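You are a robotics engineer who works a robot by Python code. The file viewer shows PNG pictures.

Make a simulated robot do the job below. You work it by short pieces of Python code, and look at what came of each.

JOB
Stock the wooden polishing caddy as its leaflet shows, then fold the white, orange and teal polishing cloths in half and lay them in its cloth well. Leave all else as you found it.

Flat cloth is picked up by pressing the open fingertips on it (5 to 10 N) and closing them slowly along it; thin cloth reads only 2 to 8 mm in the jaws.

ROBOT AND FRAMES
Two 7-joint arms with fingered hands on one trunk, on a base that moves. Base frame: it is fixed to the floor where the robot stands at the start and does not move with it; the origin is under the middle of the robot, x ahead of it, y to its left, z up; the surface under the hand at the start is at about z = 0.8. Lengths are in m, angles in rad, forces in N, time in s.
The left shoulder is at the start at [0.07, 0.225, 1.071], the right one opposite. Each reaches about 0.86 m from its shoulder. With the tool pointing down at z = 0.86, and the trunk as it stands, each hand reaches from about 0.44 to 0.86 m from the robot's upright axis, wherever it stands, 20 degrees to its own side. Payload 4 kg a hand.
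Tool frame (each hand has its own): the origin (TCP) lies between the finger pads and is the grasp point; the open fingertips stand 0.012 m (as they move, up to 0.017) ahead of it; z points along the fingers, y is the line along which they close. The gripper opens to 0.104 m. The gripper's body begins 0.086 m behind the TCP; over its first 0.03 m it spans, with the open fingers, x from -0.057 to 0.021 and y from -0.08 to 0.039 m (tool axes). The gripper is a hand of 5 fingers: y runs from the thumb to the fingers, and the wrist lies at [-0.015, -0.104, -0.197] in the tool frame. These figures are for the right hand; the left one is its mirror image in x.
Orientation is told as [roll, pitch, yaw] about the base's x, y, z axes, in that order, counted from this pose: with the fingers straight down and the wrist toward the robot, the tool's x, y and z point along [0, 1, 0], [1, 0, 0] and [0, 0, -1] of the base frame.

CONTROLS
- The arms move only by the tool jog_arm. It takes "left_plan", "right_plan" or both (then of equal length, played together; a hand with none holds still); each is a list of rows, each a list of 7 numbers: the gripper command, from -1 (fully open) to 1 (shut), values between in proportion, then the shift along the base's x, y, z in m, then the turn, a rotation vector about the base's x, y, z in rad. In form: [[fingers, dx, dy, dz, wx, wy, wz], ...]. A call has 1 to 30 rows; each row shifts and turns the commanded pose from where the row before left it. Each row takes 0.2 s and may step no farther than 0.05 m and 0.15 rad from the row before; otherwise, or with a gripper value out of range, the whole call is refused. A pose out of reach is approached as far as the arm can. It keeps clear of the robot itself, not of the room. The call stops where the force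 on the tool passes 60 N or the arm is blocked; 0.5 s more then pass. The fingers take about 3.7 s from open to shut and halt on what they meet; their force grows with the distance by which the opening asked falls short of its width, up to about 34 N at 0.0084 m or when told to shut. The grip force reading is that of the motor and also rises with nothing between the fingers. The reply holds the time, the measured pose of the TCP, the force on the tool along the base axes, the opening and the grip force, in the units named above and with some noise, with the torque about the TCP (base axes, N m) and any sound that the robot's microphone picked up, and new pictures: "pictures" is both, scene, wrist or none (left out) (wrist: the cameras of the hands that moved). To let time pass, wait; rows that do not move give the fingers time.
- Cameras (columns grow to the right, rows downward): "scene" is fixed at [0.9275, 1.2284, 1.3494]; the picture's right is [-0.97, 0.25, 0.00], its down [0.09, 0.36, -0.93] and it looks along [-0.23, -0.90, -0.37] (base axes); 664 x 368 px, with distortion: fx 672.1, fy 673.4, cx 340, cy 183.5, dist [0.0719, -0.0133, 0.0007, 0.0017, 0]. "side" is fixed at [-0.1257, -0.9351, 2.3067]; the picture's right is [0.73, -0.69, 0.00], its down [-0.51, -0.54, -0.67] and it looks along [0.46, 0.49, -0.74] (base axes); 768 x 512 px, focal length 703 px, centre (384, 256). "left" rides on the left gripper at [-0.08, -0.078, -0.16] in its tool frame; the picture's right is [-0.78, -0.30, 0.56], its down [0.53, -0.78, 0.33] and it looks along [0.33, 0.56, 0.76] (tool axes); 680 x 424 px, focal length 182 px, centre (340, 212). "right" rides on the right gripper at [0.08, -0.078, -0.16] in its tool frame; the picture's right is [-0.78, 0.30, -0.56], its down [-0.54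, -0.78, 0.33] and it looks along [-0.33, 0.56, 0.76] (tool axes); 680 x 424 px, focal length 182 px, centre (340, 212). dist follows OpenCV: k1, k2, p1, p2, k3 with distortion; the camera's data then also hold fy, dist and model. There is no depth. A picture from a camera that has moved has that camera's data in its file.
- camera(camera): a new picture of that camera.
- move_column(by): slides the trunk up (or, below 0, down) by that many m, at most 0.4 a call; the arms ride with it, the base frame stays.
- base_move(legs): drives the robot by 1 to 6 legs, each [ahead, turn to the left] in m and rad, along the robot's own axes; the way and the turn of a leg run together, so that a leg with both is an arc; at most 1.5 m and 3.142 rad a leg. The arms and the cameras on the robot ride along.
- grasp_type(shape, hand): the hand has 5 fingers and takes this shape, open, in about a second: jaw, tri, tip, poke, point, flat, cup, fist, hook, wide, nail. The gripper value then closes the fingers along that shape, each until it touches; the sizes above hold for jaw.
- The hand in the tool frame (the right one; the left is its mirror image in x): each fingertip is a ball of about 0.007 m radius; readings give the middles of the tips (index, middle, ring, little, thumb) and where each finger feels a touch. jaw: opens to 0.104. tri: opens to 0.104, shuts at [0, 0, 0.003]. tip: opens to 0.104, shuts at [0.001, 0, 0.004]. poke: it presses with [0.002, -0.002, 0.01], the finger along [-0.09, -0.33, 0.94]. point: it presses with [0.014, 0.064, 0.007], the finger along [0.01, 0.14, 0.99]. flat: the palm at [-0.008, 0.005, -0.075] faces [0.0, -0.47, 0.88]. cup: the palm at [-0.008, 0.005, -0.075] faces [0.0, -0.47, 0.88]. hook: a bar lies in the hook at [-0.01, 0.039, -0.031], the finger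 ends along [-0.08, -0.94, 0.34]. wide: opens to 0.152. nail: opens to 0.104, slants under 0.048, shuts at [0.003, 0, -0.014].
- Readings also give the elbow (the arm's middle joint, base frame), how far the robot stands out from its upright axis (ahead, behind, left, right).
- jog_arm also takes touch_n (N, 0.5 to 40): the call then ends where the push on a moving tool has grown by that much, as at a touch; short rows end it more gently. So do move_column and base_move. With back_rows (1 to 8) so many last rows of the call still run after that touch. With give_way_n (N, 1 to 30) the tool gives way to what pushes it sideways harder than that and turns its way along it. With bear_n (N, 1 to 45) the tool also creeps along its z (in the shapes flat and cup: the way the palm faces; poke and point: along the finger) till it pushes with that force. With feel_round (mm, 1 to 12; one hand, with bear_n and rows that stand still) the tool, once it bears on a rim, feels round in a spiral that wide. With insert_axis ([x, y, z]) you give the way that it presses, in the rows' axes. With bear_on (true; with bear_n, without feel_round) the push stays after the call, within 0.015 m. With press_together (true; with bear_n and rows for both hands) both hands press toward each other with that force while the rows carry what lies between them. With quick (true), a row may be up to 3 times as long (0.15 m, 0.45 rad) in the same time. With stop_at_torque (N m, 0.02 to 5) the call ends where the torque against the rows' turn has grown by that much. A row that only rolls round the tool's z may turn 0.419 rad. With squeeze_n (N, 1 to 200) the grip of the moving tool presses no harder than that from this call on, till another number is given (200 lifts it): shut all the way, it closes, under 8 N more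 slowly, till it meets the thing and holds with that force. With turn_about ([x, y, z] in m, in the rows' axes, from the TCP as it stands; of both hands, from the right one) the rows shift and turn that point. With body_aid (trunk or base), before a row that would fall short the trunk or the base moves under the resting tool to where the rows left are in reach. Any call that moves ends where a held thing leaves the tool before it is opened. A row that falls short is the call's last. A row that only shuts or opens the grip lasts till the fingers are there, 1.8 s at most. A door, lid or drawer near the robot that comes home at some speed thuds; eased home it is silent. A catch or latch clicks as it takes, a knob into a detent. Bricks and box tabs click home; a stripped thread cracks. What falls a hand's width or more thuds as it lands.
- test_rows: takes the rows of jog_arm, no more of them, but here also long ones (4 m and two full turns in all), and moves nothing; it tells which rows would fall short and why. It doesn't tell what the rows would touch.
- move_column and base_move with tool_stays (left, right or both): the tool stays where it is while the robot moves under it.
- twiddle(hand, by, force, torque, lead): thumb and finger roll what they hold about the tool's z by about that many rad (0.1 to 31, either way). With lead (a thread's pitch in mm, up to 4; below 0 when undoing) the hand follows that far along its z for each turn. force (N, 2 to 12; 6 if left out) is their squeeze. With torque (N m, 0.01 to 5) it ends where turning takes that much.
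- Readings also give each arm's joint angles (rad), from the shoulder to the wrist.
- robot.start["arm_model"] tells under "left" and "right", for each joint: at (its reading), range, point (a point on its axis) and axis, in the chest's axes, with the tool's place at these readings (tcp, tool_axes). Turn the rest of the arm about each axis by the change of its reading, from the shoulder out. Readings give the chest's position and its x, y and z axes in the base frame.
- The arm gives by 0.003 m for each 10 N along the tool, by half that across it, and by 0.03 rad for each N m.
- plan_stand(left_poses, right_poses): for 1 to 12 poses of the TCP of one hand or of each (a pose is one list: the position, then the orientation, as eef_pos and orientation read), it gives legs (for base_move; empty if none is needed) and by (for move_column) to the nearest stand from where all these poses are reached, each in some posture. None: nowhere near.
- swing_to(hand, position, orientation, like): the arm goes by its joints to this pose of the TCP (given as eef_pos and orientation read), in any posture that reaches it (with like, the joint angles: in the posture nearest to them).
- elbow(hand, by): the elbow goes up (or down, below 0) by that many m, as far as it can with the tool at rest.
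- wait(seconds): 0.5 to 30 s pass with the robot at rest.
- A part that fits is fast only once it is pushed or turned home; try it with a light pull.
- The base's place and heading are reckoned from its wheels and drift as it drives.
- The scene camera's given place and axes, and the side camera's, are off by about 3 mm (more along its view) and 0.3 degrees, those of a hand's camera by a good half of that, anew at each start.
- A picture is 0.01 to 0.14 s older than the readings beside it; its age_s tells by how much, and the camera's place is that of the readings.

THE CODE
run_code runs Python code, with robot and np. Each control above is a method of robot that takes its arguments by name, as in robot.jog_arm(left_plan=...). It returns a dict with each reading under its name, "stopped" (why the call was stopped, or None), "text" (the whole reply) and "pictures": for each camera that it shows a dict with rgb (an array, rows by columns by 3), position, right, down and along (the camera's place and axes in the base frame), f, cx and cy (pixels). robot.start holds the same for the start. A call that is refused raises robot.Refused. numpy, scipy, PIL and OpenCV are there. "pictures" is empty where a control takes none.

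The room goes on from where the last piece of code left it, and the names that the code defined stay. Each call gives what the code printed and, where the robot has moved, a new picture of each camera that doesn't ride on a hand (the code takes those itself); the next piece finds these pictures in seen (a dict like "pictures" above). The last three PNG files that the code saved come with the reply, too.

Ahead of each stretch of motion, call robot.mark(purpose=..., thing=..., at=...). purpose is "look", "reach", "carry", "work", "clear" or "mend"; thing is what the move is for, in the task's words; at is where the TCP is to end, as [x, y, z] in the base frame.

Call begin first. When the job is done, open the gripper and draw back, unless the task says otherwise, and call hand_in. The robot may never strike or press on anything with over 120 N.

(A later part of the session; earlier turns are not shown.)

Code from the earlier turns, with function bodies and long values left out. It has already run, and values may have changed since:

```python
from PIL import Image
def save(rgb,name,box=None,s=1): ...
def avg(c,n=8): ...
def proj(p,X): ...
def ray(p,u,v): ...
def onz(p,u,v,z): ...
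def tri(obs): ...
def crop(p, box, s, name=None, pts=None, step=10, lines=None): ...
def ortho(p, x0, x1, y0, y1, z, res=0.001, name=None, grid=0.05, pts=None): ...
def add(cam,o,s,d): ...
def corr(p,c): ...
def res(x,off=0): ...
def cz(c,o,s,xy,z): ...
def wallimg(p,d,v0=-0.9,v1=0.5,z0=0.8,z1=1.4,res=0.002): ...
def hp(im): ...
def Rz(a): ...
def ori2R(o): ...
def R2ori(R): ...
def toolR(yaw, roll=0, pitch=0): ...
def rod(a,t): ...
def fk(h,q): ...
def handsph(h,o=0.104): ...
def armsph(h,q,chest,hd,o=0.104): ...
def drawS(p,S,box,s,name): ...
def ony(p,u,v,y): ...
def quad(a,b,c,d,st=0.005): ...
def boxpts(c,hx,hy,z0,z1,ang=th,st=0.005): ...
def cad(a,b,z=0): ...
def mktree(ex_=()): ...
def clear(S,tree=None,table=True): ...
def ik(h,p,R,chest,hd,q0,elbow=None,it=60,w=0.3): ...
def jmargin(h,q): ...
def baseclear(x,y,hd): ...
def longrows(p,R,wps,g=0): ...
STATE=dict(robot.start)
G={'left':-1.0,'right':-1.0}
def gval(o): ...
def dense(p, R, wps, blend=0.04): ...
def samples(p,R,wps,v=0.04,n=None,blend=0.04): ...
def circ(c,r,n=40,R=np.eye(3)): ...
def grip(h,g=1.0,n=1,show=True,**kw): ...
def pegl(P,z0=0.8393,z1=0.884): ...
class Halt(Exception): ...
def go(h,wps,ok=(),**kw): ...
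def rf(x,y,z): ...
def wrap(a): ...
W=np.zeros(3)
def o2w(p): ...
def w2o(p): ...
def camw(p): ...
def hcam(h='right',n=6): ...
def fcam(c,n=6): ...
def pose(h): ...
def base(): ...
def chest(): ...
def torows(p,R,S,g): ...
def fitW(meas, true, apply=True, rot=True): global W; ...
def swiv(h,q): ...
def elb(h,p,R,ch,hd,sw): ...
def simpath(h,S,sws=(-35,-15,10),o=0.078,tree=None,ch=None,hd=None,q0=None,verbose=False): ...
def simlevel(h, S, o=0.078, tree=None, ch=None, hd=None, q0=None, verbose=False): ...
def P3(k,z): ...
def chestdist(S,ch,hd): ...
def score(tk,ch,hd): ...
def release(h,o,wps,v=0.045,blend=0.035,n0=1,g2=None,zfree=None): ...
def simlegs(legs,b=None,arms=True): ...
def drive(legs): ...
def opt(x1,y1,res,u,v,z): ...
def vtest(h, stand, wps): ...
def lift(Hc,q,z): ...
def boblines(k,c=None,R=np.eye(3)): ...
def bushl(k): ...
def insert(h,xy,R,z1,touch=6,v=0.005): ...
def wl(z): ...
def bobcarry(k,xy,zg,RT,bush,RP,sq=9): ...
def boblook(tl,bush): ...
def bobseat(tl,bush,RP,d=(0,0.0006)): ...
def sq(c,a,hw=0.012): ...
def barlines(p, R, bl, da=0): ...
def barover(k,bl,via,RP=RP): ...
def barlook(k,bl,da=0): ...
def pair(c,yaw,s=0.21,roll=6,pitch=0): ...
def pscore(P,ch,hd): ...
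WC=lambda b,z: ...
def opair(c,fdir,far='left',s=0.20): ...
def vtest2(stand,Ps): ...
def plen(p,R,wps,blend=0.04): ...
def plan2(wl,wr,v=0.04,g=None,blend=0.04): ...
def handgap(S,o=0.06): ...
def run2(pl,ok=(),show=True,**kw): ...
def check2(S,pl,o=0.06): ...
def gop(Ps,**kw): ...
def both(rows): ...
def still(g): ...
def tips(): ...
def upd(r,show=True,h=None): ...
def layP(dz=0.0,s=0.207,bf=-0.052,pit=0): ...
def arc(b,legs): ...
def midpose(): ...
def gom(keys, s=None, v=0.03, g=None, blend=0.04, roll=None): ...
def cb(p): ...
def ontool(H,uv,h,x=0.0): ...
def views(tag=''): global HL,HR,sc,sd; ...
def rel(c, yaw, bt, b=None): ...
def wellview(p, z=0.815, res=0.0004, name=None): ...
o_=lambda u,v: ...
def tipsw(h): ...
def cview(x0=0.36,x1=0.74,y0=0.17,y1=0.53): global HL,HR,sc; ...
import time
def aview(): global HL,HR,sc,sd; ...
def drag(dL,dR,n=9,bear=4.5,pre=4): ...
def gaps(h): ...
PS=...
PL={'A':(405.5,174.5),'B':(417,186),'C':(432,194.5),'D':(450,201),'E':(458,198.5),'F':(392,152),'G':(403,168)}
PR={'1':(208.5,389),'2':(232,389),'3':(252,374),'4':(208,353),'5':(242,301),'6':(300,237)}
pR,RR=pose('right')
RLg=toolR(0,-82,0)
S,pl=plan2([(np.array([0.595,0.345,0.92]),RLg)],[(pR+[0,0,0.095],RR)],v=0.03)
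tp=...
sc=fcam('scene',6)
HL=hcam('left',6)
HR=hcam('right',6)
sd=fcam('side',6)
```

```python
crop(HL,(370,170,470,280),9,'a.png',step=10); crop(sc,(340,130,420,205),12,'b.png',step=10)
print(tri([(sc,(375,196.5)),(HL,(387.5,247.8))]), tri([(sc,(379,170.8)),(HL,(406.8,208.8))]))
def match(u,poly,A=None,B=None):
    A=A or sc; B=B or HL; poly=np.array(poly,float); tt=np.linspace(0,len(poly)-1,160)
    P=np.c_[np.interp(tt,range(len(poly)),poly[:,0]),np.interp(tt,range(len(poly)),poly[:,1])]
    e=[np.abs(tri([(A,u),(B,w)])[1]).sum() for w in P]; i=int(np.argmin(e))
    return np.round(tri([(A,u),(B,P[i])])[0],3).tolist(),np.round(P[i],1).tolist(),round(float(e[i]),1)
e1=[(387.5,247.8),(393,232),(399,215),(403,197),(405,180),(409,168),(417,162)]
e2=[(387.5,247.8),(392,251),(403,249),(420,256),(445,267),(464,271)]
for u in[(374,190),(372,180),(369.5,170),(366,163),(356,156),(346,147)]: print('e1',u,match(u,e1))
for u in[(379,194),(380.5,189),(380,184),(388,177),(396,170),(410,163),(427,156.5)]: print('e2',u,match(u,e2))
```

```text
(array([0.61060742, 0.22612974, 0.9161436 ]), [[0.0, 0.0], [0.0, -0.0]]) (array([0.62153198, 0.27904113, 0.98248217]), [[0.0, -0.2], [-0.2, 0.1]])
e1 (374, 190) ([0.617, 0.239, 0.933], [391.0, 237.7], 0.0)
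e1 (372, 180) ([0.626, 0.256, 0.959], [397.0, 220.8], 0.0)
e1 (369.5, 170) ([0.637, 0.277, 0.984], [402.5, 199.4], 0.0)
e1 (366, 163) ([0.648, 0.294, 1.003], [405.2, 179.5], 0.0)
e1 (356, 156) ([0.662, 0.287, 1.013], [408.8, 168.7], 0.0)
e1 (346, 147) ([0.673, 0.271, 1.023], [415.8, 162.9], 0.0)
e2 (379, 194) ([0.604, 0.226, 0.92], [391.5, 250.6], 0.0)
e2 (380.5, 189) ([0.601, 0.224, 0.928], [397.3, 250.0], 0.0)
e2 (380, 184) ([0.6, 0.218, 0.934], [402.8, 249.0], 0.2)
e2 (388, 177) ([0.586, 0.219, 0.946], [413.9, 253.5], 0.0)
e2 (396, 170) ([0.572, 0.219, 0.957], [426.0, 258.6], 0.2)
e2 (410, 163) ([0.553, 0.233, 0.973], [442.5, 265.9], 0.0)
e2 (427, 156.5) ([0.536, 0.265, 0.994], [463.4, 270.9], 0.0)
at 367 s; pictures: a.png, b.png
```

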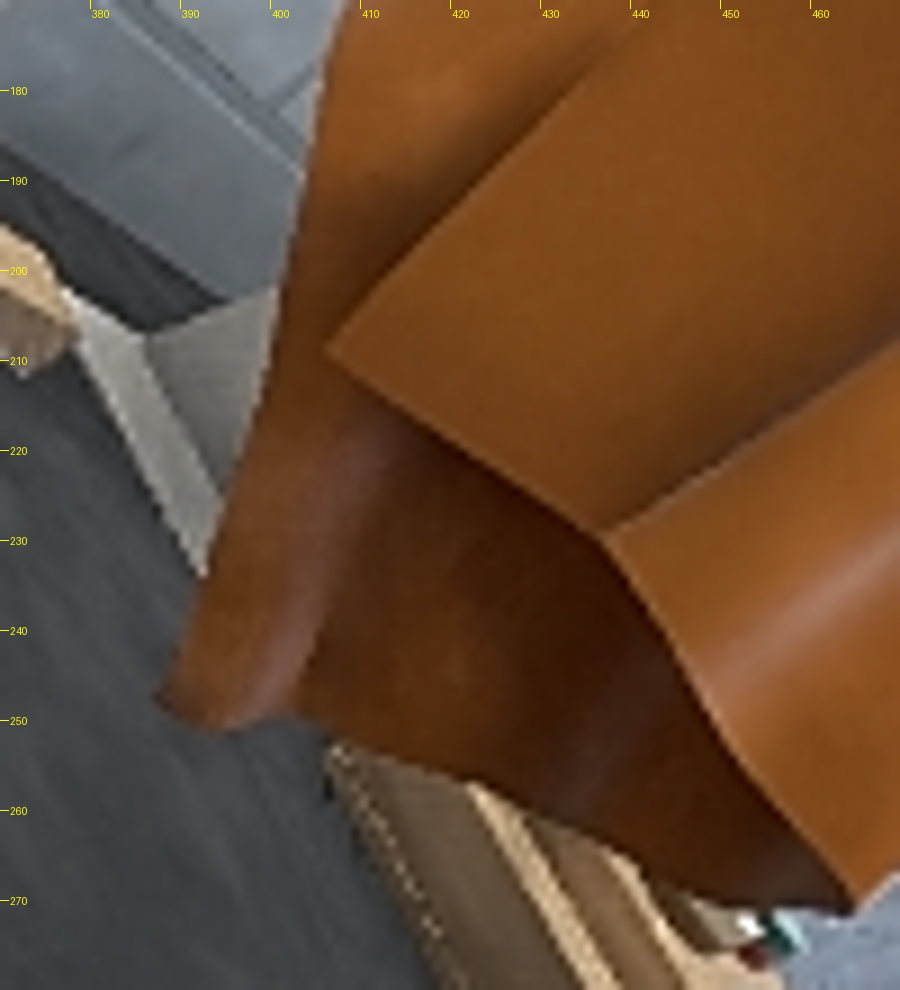

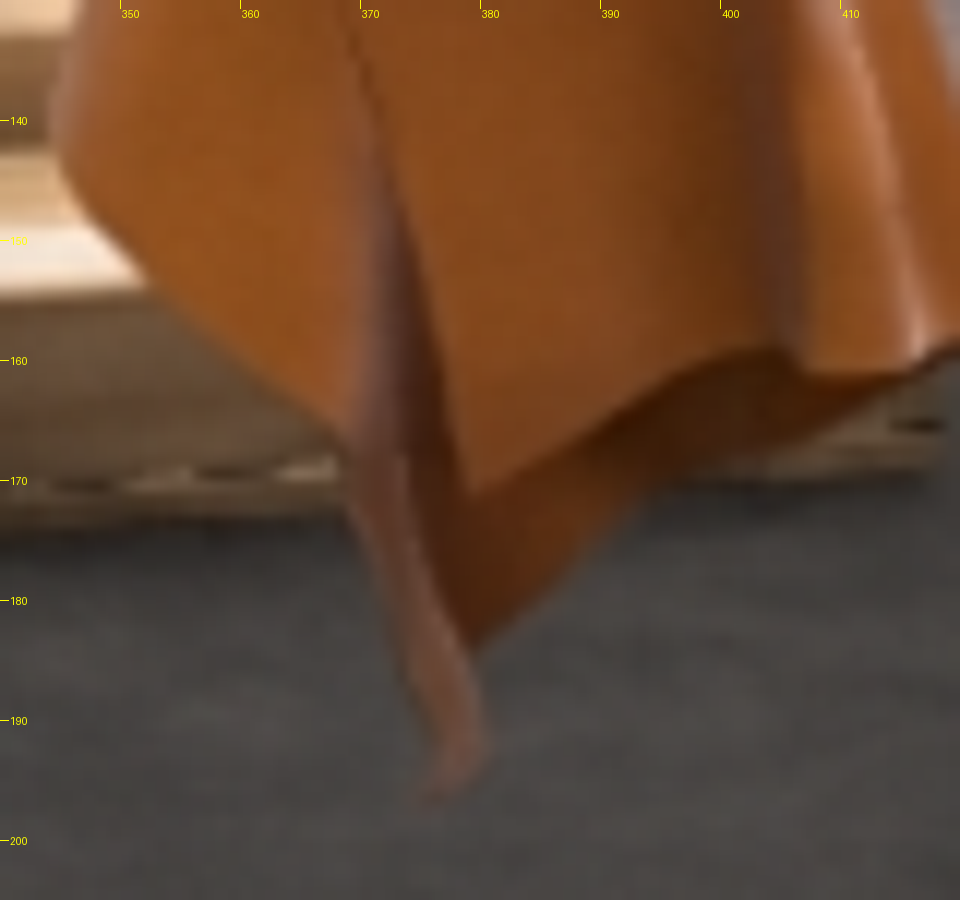

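```python
RLg=toolR(-16,-94,0); q=np.array([0.6135,0.229,0.941]); ax=RLg[:,2]
p,R=pose('left'); S=samples(p,R,[(q-0.06*ax,RLg,0.025),(q,RLg)],0.022)
rows=torows(p,R,S,gval(0.045))
t=[l for l in robot.test_rows(left_plan=rows)['text'].split('\n') if 'fingertips' not in l]; print(len(rows),t)
if t==['every row is in reach']:
    r=upd(robot.jog_arm(left_plan=rows),h='left'); G['left']=gval(0.045); tips()
    sc=fcam('scene',4); HL=hcam('left',4)
    crop(sc,(330,110,470,230),8,'a.png',step=10); crop(HL,(260,140,460,320),5.5,'b.png',step=20)
```

```text
10 ['every row is in reach']
left pos [0.6135 0.2286 0.9408] ori [-94.3   0.2 -16.1] F [0.1, 1.0, 1.1] open 0.0428 grip 0.0
t 369.0 stopped: None []
left [[-0.0085, 0.0296, 0.004], [0.0093, 0.0291, 0.0037], [0.0, -0.03, 0.0022]] None None
right [[0.0077, 0.0016, 0.0039], [-0.008, 0.0022, 0.004], [0.0003, -0.0099, 0.0029]] None None
at 369 s; pictures: scene, side, a.png, b.png
```

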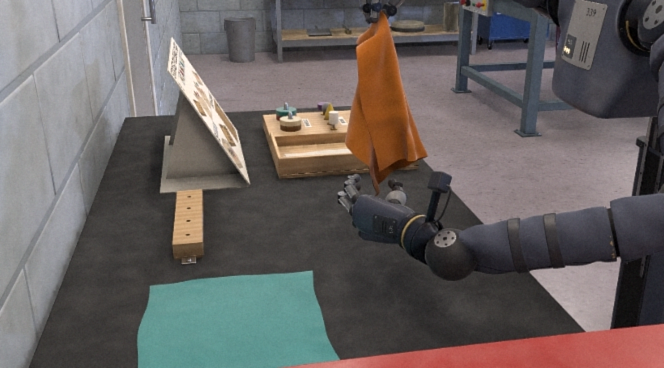

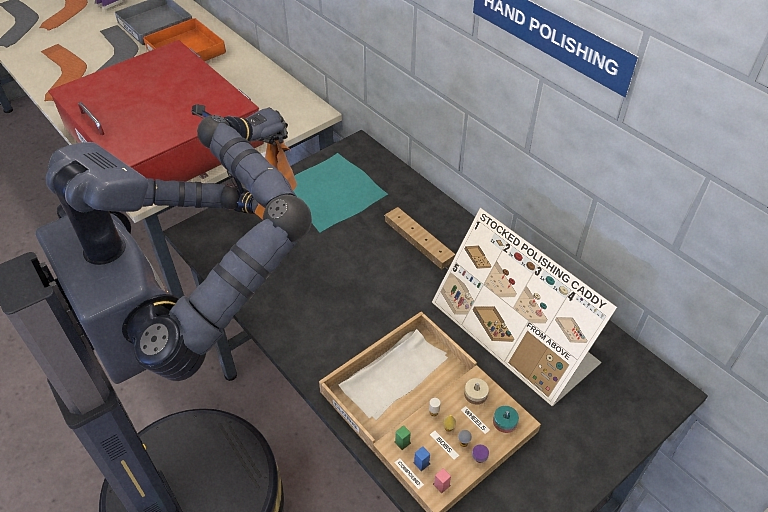

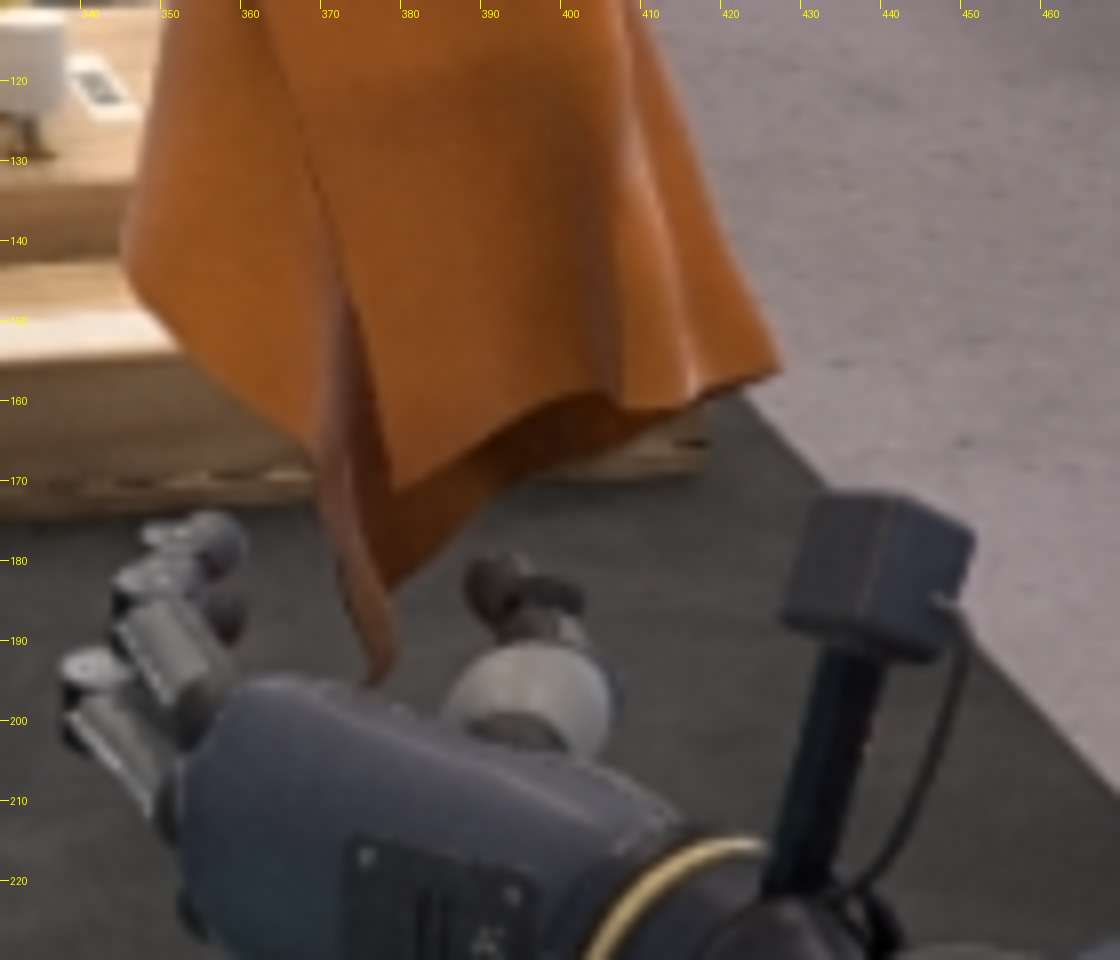

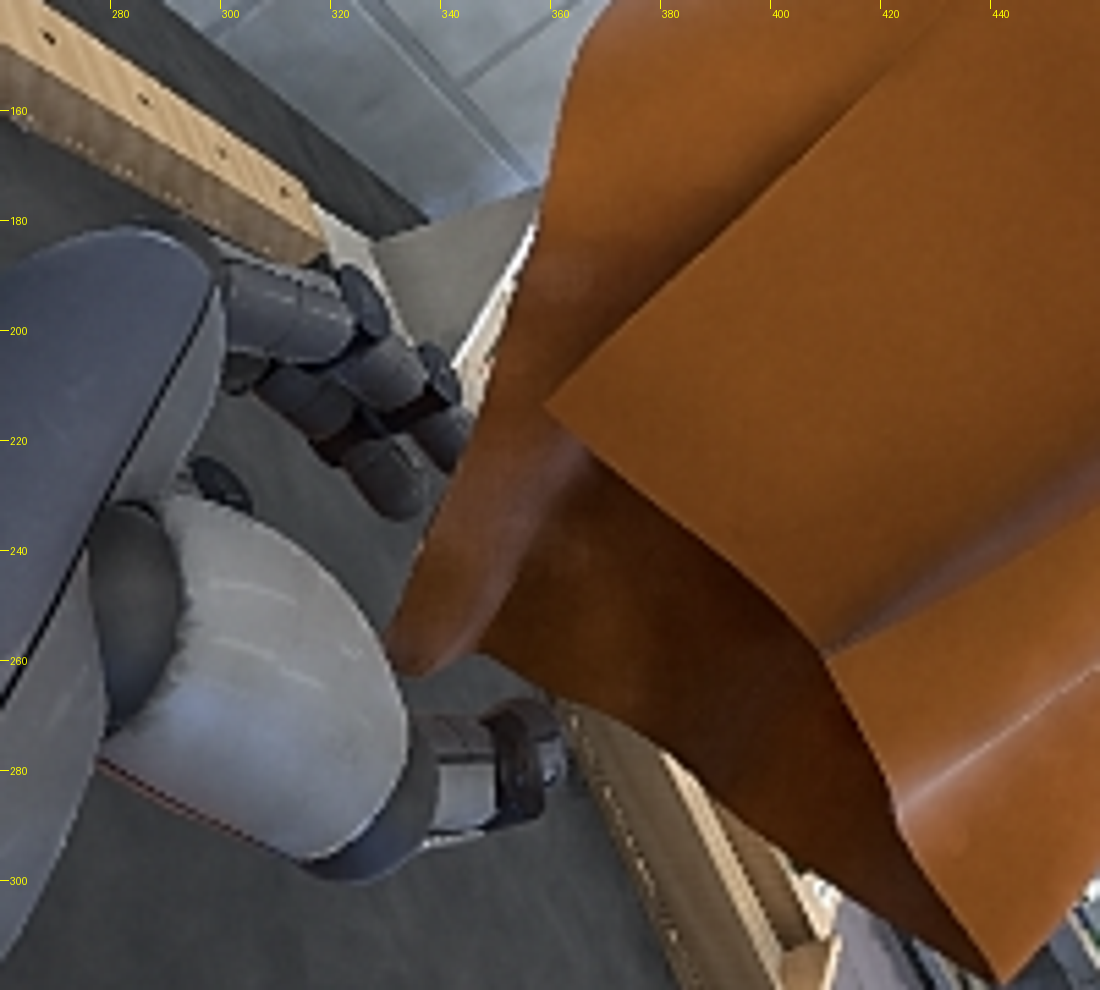

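```python
r=upd(robot.jog_arm(left_plan=[still(1.0)]*3,squeeze_n=14),h='left'); G['left']=1.0; tips(); print(gaps('left'))
sc=fcam('scene',4); HL=hcam('left',4)
crop(sc,(330,110,470,230),8,'a.png',step=10); crop(HL,(280,180,420,300),8,'b.png',step=20)
```

```text
left pos [0.6137 0.229  0.9407] ori [-94.2   0.2 -16.1] F [0.1, 1.1, 1.1] open 0.0 grip 14.1
t 371.9 stopped: None []
left [[-0.0084, 0.0031, 0.004], [0.0122, -0.0018, 0.0034], [0.0002, -0.0065, 0.0027]] None [0.06, 1.09, 1.07]
right [[0.0077, 0.0016, 0.0039], [-0.008, 0.0022, 0.004], [0.0003, -0.0099, 0.0029]] None [-0.82, 0.31, 0.03]
(array([0.013 , 0.0129]), 14.1, 0.0)
at 372 s; pictures: scene, side, a.png, b.png
```

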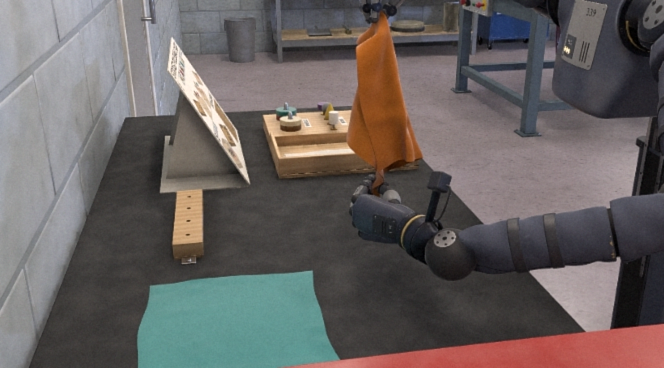

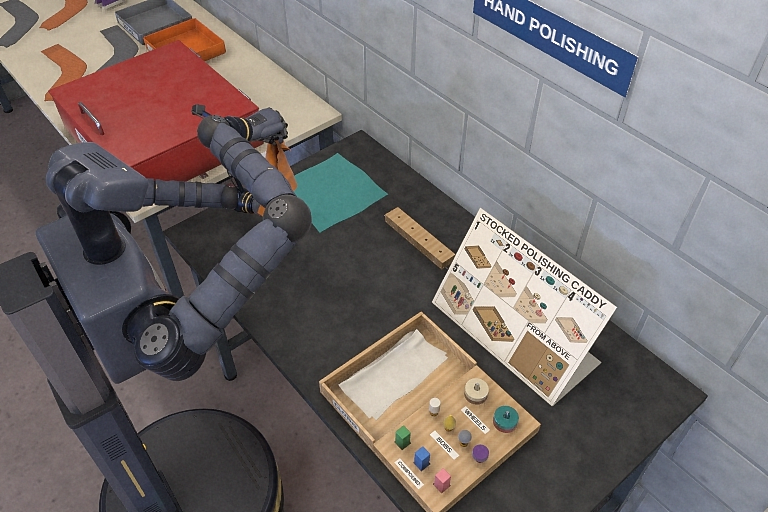

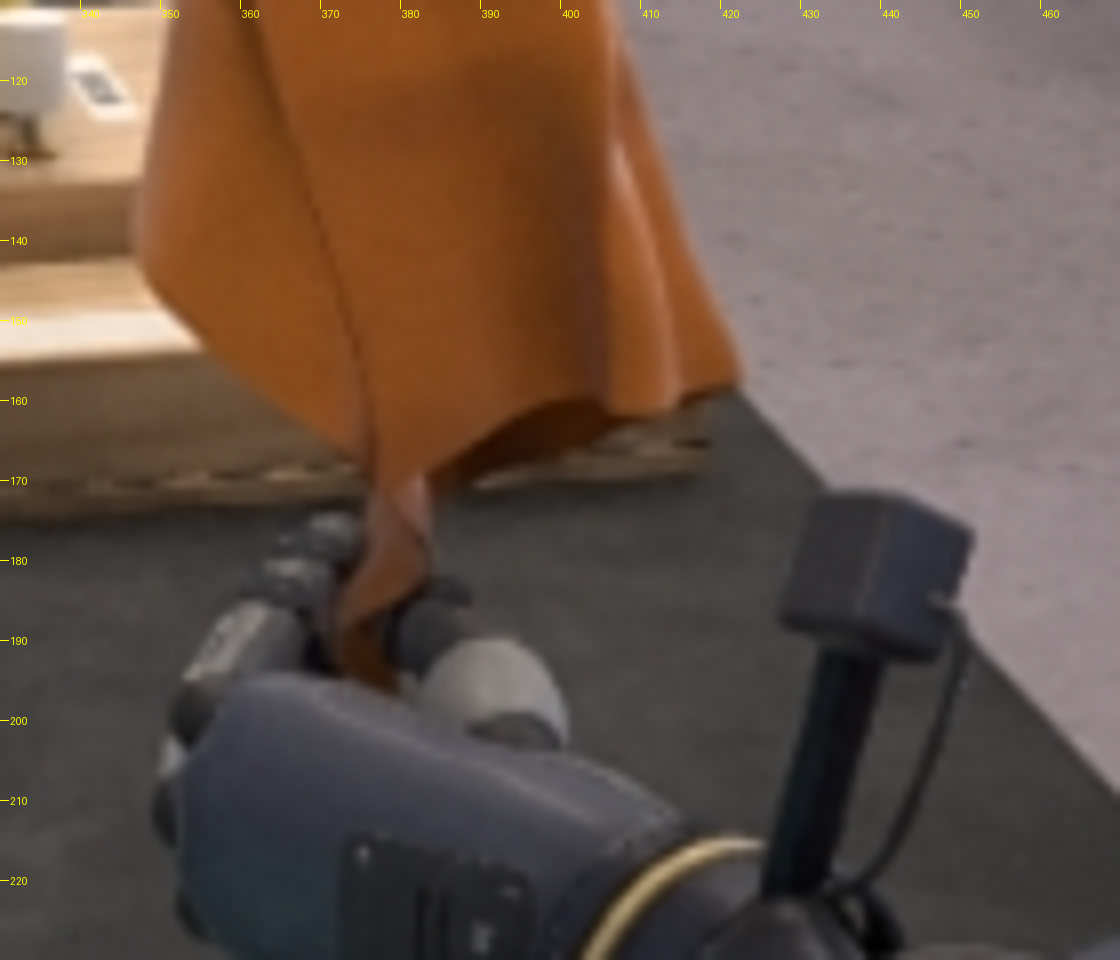

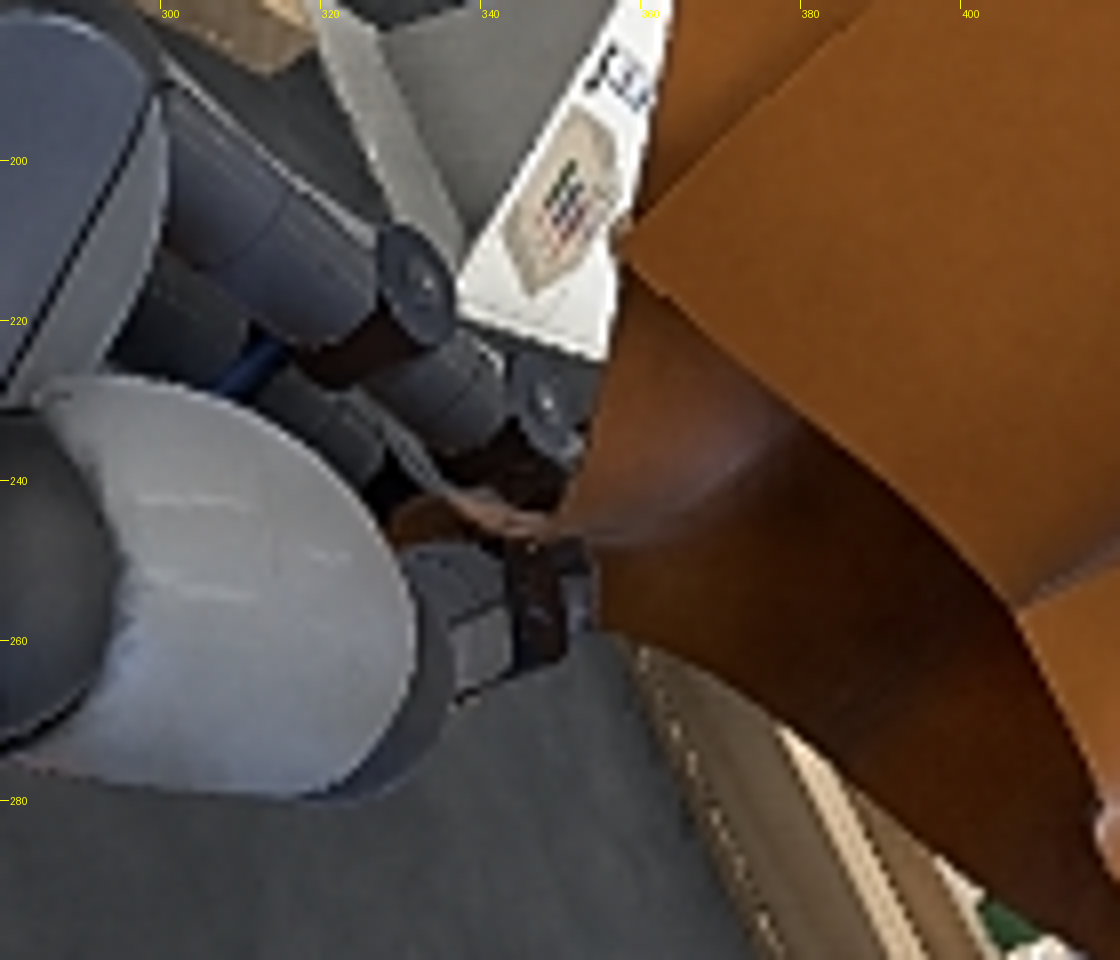

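```python
wl_=[(np.array([0.615,0.315,0.985]),toolR(-16,-68,-5)),(np.array([0.617,0.35,1.08]),toolR(-16,-38,-14)),(np.array([0.62,0.32,1.16]),toolR(-14,-18,-22)),(np.array([0.62,0.28,1.195]),toolR(-12,-10,-25))]
wr_=[(np.array([0.617,0.16,1.17]),toolR(0,15,-20)),(np.array([0.612,0.115,1.08]),toolR(0,35,-12)),(np.array([0.605,0.125,1.01]),toolR(0,58,-5)),(np.array([0.60,0.15,0.985]),toolR(0,72,0))]
S,pl=plan2(wl_,wr_,v=0.028,g=1.0)
print(np.round([np.linalg.norm(a[0]-b[0]) for a,b in zip(S['left'],S['right'])],3))
# let go and draw back
pe,Re=S['right'][-1]; S2=samples(pe,Re,[(np.array([0.595,0.095,0.97]),toolR(0,85,0))],0.025)
pl['right_plan']+=[still(gval(0.05))]+torows(pe,Re,S2,gval(0.05)); pl['left_plan']+=[still(1.0)]*(1+len(S2))
if check2(S,pl,o=0.03):
    robot.mark(purpose='mend',thing='orange polishing cloth',at=[float(a) for a in w2o(wl_[-1][0])])
    r=run2(pl,ok=('held thing',)); print(gaps('left'),gaps('right'))
```

```text
[0.266 0.253 0.242 0.235 0.231 0.228 0.223 0.219 0.218 0.219 0.222 0.225 0.228 0.23  0.232 0.235 0.239 0.241 0.243 0.246 0.248]
27 rows ['left hand would fall short: row 13, 14, 15, 16, 17, 18, 19, 20, 21 (row 13: joint 3, 7 at its end (1 is at the shoulder); short by 0.009 m and 0.052 rad; another posture of the arm reaches the last pose; with body_aid the robot looks for a place from which the rows are in reach)'] gap 0.185
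sw -20 hand 0.077 (sph 18,row 0) arm 0.088 (sph 27,row 0) jm 0.02 (j7,row 3) err 0.2487 D 0.32..0.50
sw -20 hand 0.145 (sph 8,row 20) arm 0.139 (sph 24,row 20) jm 0.24 (j2,row 0) err 0.0000 D 0.39..0.48
at 372 s; pictures: scene, side
```

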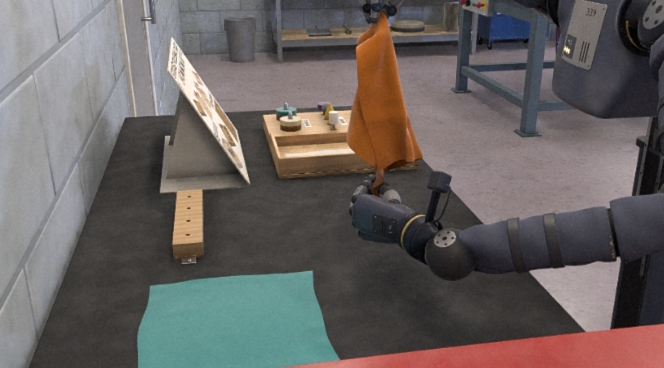

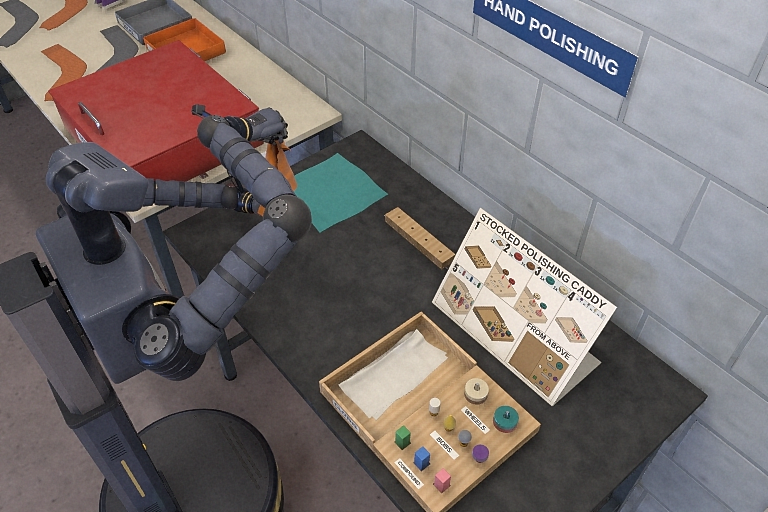

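```python
print(STATE['left_joint angles']); am=robot.start['arm_model']['left']
print([j['range'] for j in am['joints']] if 'joints' in am else am)
print(STATE['left_elbow'], o2w(STATE['left_elbow']))
```

```text
[0.452, 0.92, -0.822, 1.464, -0.159, 0.756, 2.695]
{'at': [1.38928, 1.17897, -0.75311, 1.93749, 1.31231, -1.69838, 0.6182], 'range': [[-1.15192, 2.96706], [-0.40143, 2.56563], [-2.56563, 2.56563], [0.03491, 2.51327], [-2.86234, 2.86234], [-2.00713, 2.00713], [-3.00197, 3.00197]], 'point': [[0.0698, 0.1549, 0.0001], [0.0698, 0.2249, 0.0001], [0.107, 0.3164, -0.0067], [0.2089, 0.5247, -0.0105], [0.2777, 0.483, 0.0509], [0.3975, 0.3617, 0.1748], [0.4307, 0.3618, 0.131]], 'axis': [[0.0, -1.0, -0.0001], [0.1803, -0.0001, 0.9836], [-0.3757, -0.9242, 0.0688], [0.5399, -0.2786, -0.7943], [-0.5685, 0.5752, -0.5882], [-0.4621, -0.8148, -0.3501], [-0.6027, -0.001, 0.7979]], 'slides': [False, False, False, False, False, False, False], 'tcp': [0.5022, 0.347, -0.0223], 'tool_axes': [[-0.0004, 1.0, 0.001], [1.0, 0.0004, 0.0012], [0.0012, 0.001, -1.0]]}
[0.41, 0.547, 1.01] [0.30400057 0.57798188 1.01      ]
at 372 s; pictures: none, as the robot has not moved
```

```python
import itertools
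def tst(pl): return [l for l in robot.test_rows(**{k:v[:30] for k,v in pl.items()})['text'].split('\n') if 'fingertips' not in l]
res=[]
for y1,r1,y2,p2 in itertools.product((-5,10,25),(-80,-60),(-10,10),(-14,0)):
    w_=[(np.array([0.612,0.31,0.975]),toolR(y1,r1,0)),(np.array([0.617,0.35,1.07]),toolR(y2,-38,p2)),(np.array([0.62,0.32,1.16]),toolR(-8,-18,-20)),(np.array([0.62,0.28,1.195]),toolR(-10,-10,-25))]
    p,R=pose('left'); S_=samples(p,R,w_,0.028); t=tst({'left_plan':torows(p,R,S_,1.0)})
    res.append(((y1,r1,y2,p2),len(S_),t[0][:100]))
for x in res: print(x)
```

```text
((-5, -80, -10, -14), 21, 'left hand would fall short: row 12, 13, 14, 15, 16, 17, 18, 19, 20, 21 (row 12: joint 3, 7 at its en')
((-5, -80, -10, 0), 22, 'left hand would fall short: row 10, 11, 12, 13, 14, 15, 16, 17, 18, 19, 20, 21, 22 (row 10: joint 3,')
((-5, -80, 10, -14), 22, 'left hand would fall short: row 10, 11, 12, 13, 14, 15, 16, 17, 18, 19, 20, 21, 22 (row 10: joint 3,')
((-5, -80, 10, 0), 23, 'left hand would fall short: row 9, 10, 11, 12, 13, 14, 15, 16, 17, 18, 20, 21, 22, 23 (row 9: joint ')
((-5, -60, -10, -14), 21, 'left hand would fall short: row 11, 12, 13, 14, 15, 16, 17, 18, 19, 20, 21 (row 11: joint 3, 7 at it')
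((-5, -60, -10, 0), 22, 'left hand would fall short: row 11, 12, 13, 14, 15, 16, 17, 18, 19, 20, 21, 22 (row 11: joint 3, 7 a')
((-5, -60, 10, -14), 22, 'left hand would fall short: row 11, 12, 13, 14, 15, 16, 17, 18, 19, 20, 21, 22 (row 11: joint 3, 7 a')
((-5, -60, 10, 0), 23, 'left hand would fall short: row 10, 11, 12, 13, 14, 15, 16, 17, 18, 19, 20, 21, 22, 23 (row 10: join')
((10, -80, -10, -14), 24, 'left hand would fall short: row 14, 15, 16, 17, 18, 19, 20, 21, 22, 23, 24 (row 14: joint 3, 7 at it')
((10, -80, -10, 0), 25, 'left hand would fall short: row 12, 13, 14, 15, 16, 17, 18, 19, 20, 21, 22, 23, 24, 25 (row 12: join')
((10, -80, 10, -14), 24, 'every row is in reach')
((10, -80, 10, 0), 25, 'every row is in reach')
((10, -60, -10, -14), 23, 'every row is in reach')
((10, -60, -10, 0), 24, 'every row is in reach')
((10, -60, 10, -14), 23, 'every row is in reach')
((10, -60, 10, 0), 24, 'every row is in reach')
((25, -80, -10, -14), 27, 'every row is in reach')
((25, -80, -10, 0), 29, 'every row is in reach')
((25, -80, 10, -14), 27, 'every row is in reach')
((25, -80, 10, 0), 28, 'every row is in reach')
((25, -60, -10, -14), 27, 'every row is in reach')
((25, -60, -10, 0), 28, 'every row is in reach')
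((25, -60, 10, -14), 25, 'every row is in reach')
((25, -60, 10, 0), 26, 'every row is in reach')
at 372 s; pictures: scene, side
```

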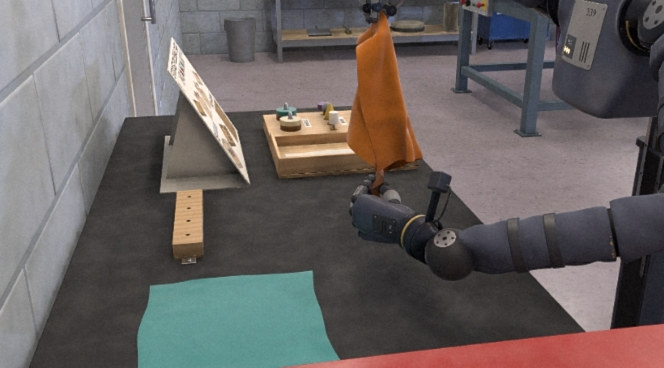

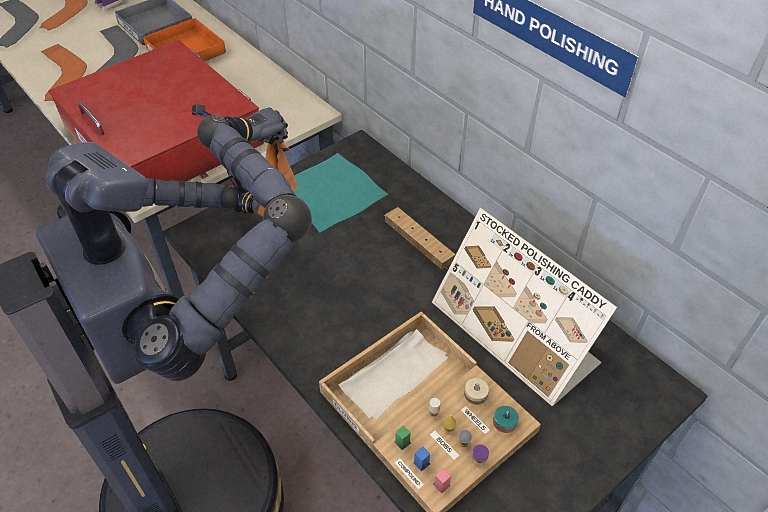

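```python
wl_=[(np.array([0.612,0.31,0.975]),toolR(17,-66,0)),(np.array([0.617,0.35,1.07]),toolR(4,-38,-10)),(np.array([0.62,0.32,1.16]),toolR(-8,-18,-20)),(np.array([0.62,0.28,1.195]),toolR(-10,-10,-25))]
wr_=[(np.array([0.617,0.16,1.16]),toolR(0,15,-20)),(np.array([0.612,0.115,1.07]),toolR(0,35,-12)),(np.array([0.605,0.125,1.01]),toolR(0,55,-5)),(np.array([0.60,0.15,0.985]),toolR(0,65,0))]
S,pl=plan2(wl_,wr_,v=0.029,g=1.0)
print(np.round([np.linalg.norm(a[0]-b[0]) for a,b in zip(S['left'],S['right'])],3))
pe,Re=S['right'][-1]; S2=samples(pe,Re,[(np.array([0.595,0.095,0.975]),toolR(0,70,0))],0.025)
pl['right_plan']+=[still(gval(0.05))]+torows(pe,Re,S2,gval(0.05)); pl['left_plan']+=[still(1.0)]*(1+len(S2))
print(len(pl['left_plan']))
if len(pl['left_plan'])<=30 and check2(S,pl,o=0.03):
    robot.mark(purpose='mend',thing='orange polishing cloth',at=[float(a) for a in w2o(wl_[-1][0])])
    r=run2(pl,ok=('held thing',)); print(gaps('left'),gaps('right'),STATE['left_joint angles'],STATE['right_joint angles'])
```

```text
[0.268 0.257 0.246 0.237 0.231 0.226 0.222 0.219 0.218 0.216 0.215 0.215 0.218 0.222 0.226 0.228 0.23  0.232 0.236 0.24  0.243 0.246 0.248]
28
28 rows ['every row is in reach'] gap 0.188
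sw -20 hand 0.075 (sph 18,row 0) arm 0.086 (sph 27,row 0) jm 0.02 (j7,row 3) err 0.0017 D 0.32..0.50
sw -20 hand 0.152 (sph 8,row 22) arm 0.149 (sph 21,row 22) jm 0.24 (j2,row 0) err 0.0000 D 0.39..0.48
left pos [0.62   0.28   1.1952] ori [ -9.8 -25.2 -10.1] F [0.8, 1.6, -0.4] open 0.0 grip 14.0
right pos [0.5945 0.0941 0.976 ] ori [69.7  0.  -0.3] F [1.2, 1.4, 0.8] open 0.0502 grip 0.1
t 379.2 stopped: None []
(array([0.0113, 0.0132]), 14.0, 0.0) (array([0.0661, 0.067 ]), 0.1, 0.0502) [1.274, 1.107, -0.724, 2.229, 1.004, -1.358, 0.974] [1.094, 0.728, -1.478, 1.834, 0.686, -0.176, 1.852]
at 380 s; pictures: scene, side
```

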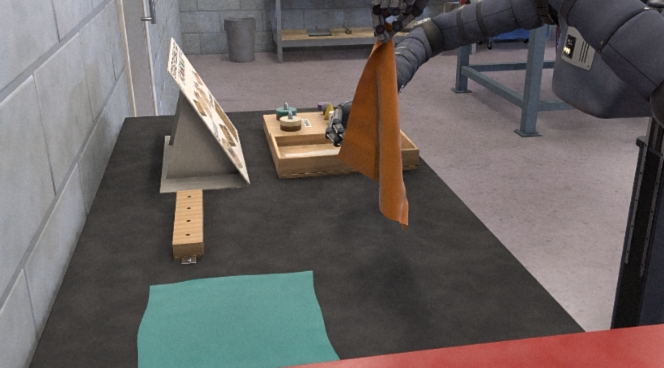

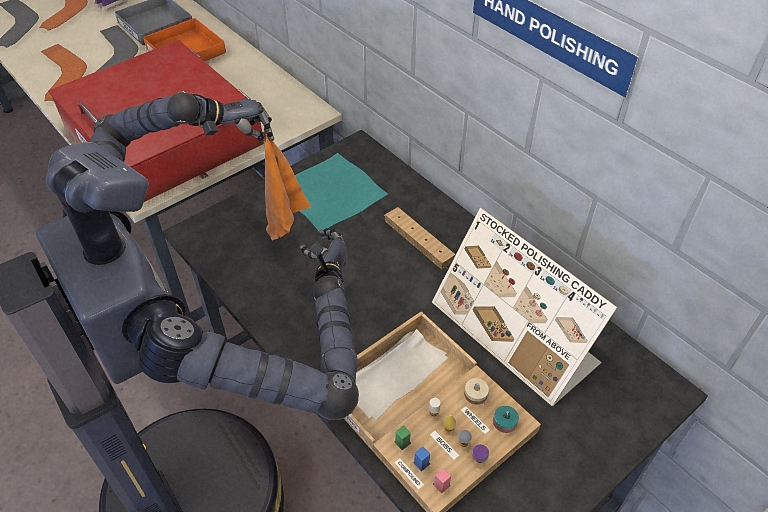

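```python
time.sleep(1.5)
sc=fcam('scene',6); HL=hcam('left',6); HR=hcam('right',6); sd=fcam('side',6)
crop(sc,(315,10,445,240),4.8,'a.png',step=10); crop(sd,(245,115,345,255),7.5,'b.png',step=10)
Image.fromarray(np.vstack([HL['rgb'],HR['rgb']])).resize((1020,1272),Image.BICUBIC).save('c.png')
```

```text
at 386 s; pictures: a.png, b.png, c.png
```

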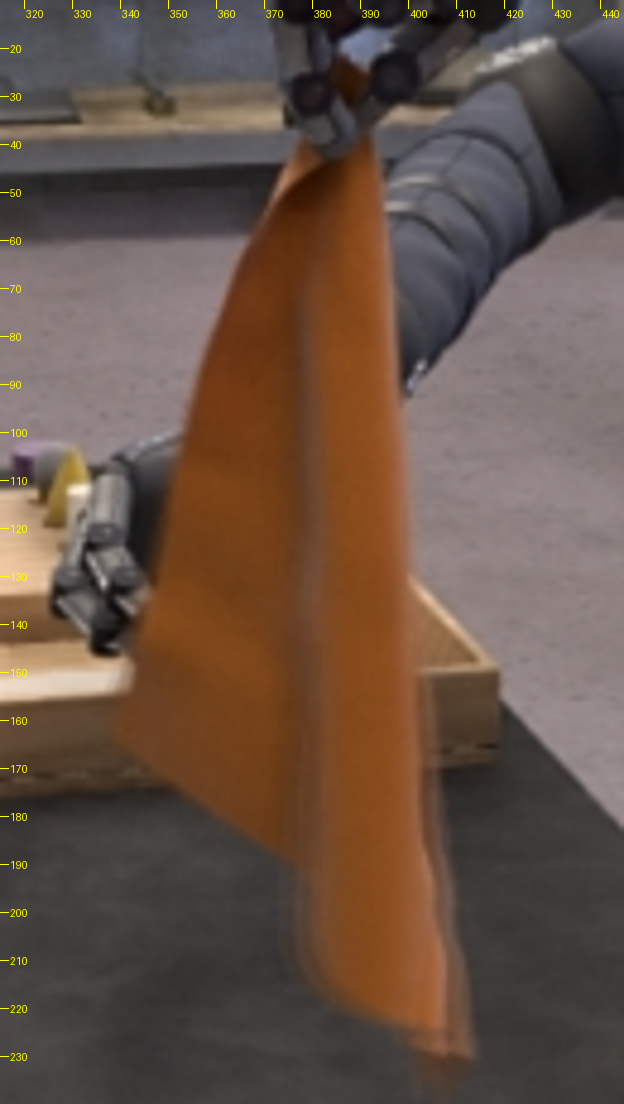

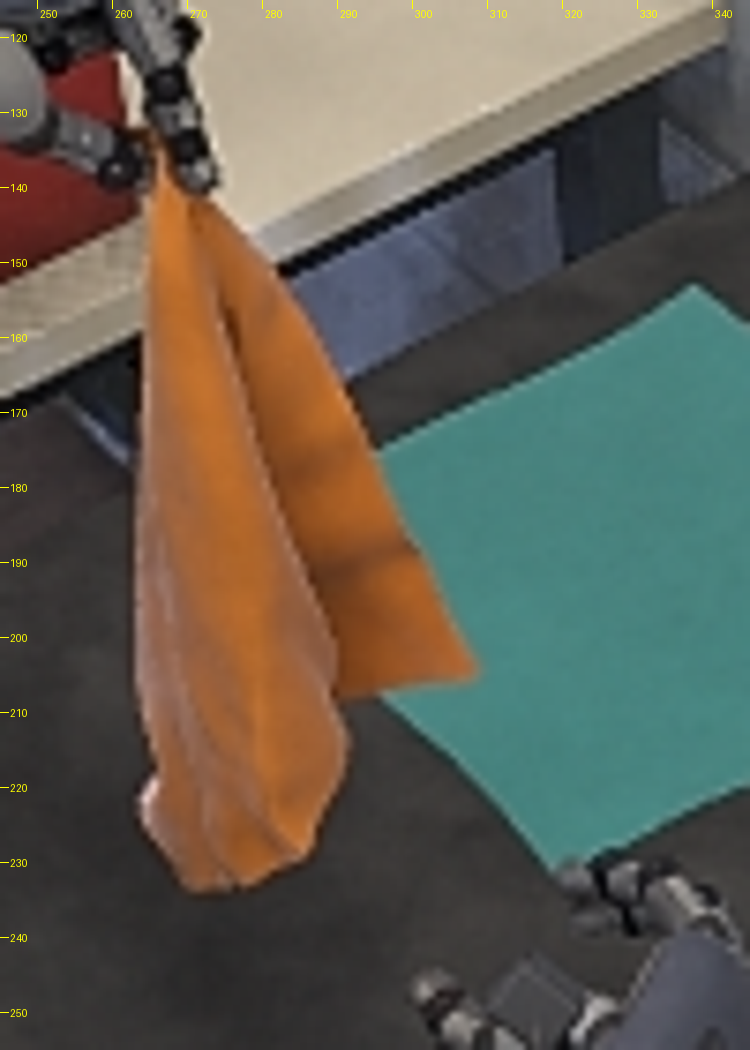

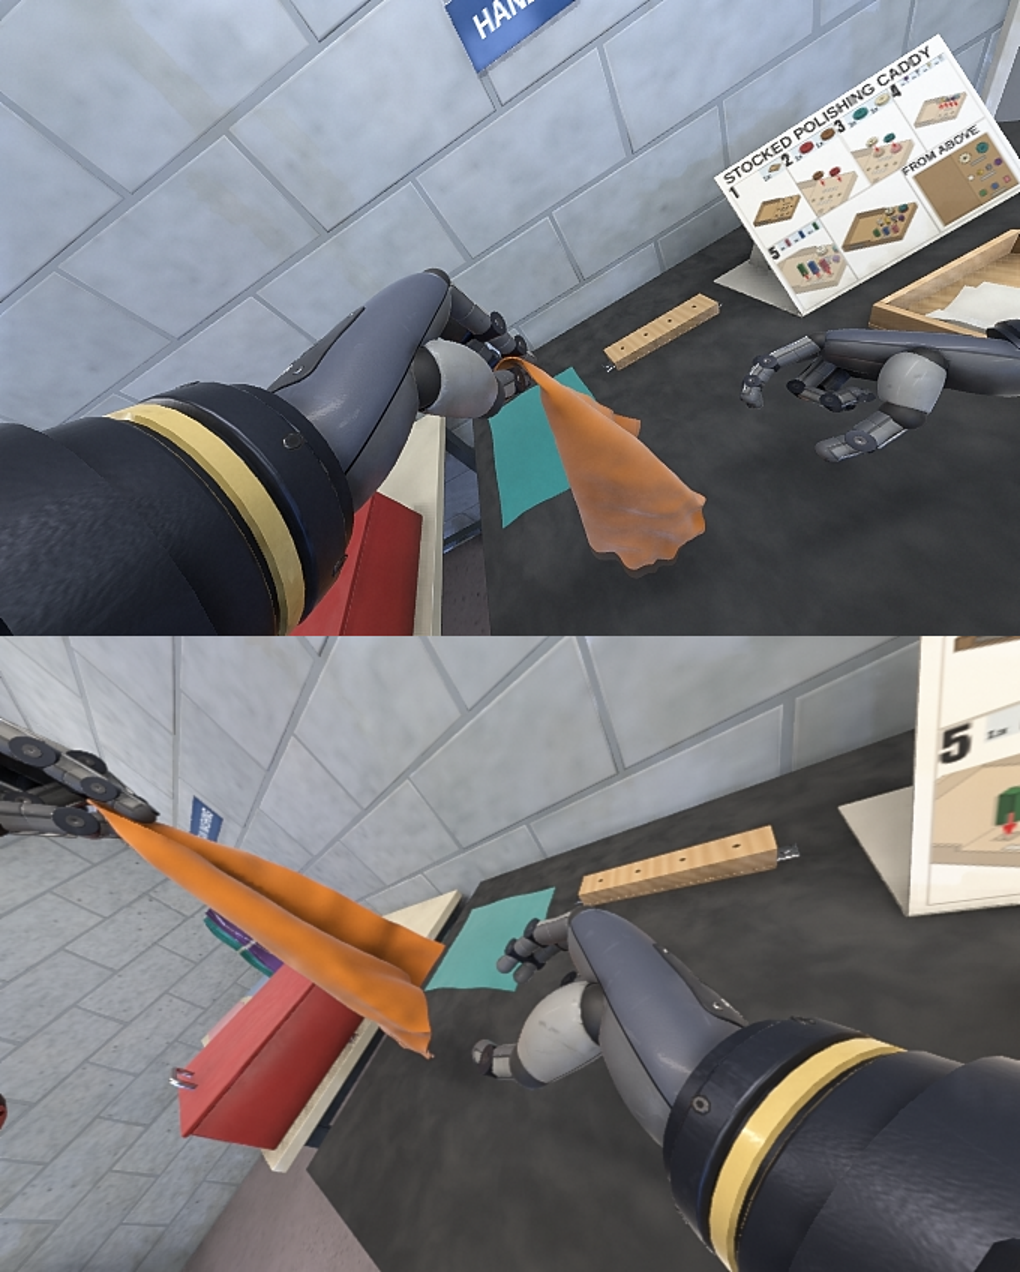

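```python
sc=fcam('scene',3); HL=hcam('left',3); HR=hcam('right',3); sd=fcam('side',3)
crop(sc,(320,100,400,210),9,'a.png',step=10); crop(sd,(270,160,325,220),16,'b.png',step=10); crop(HR,(210,160,320,290),8,'c.png',step=10)
print(gaps('left'))
```

```text
(array([0.0113, 0.0132]), 14.0, 0.0)
at 386 s; pictures: a.png, b.png, c.png
```

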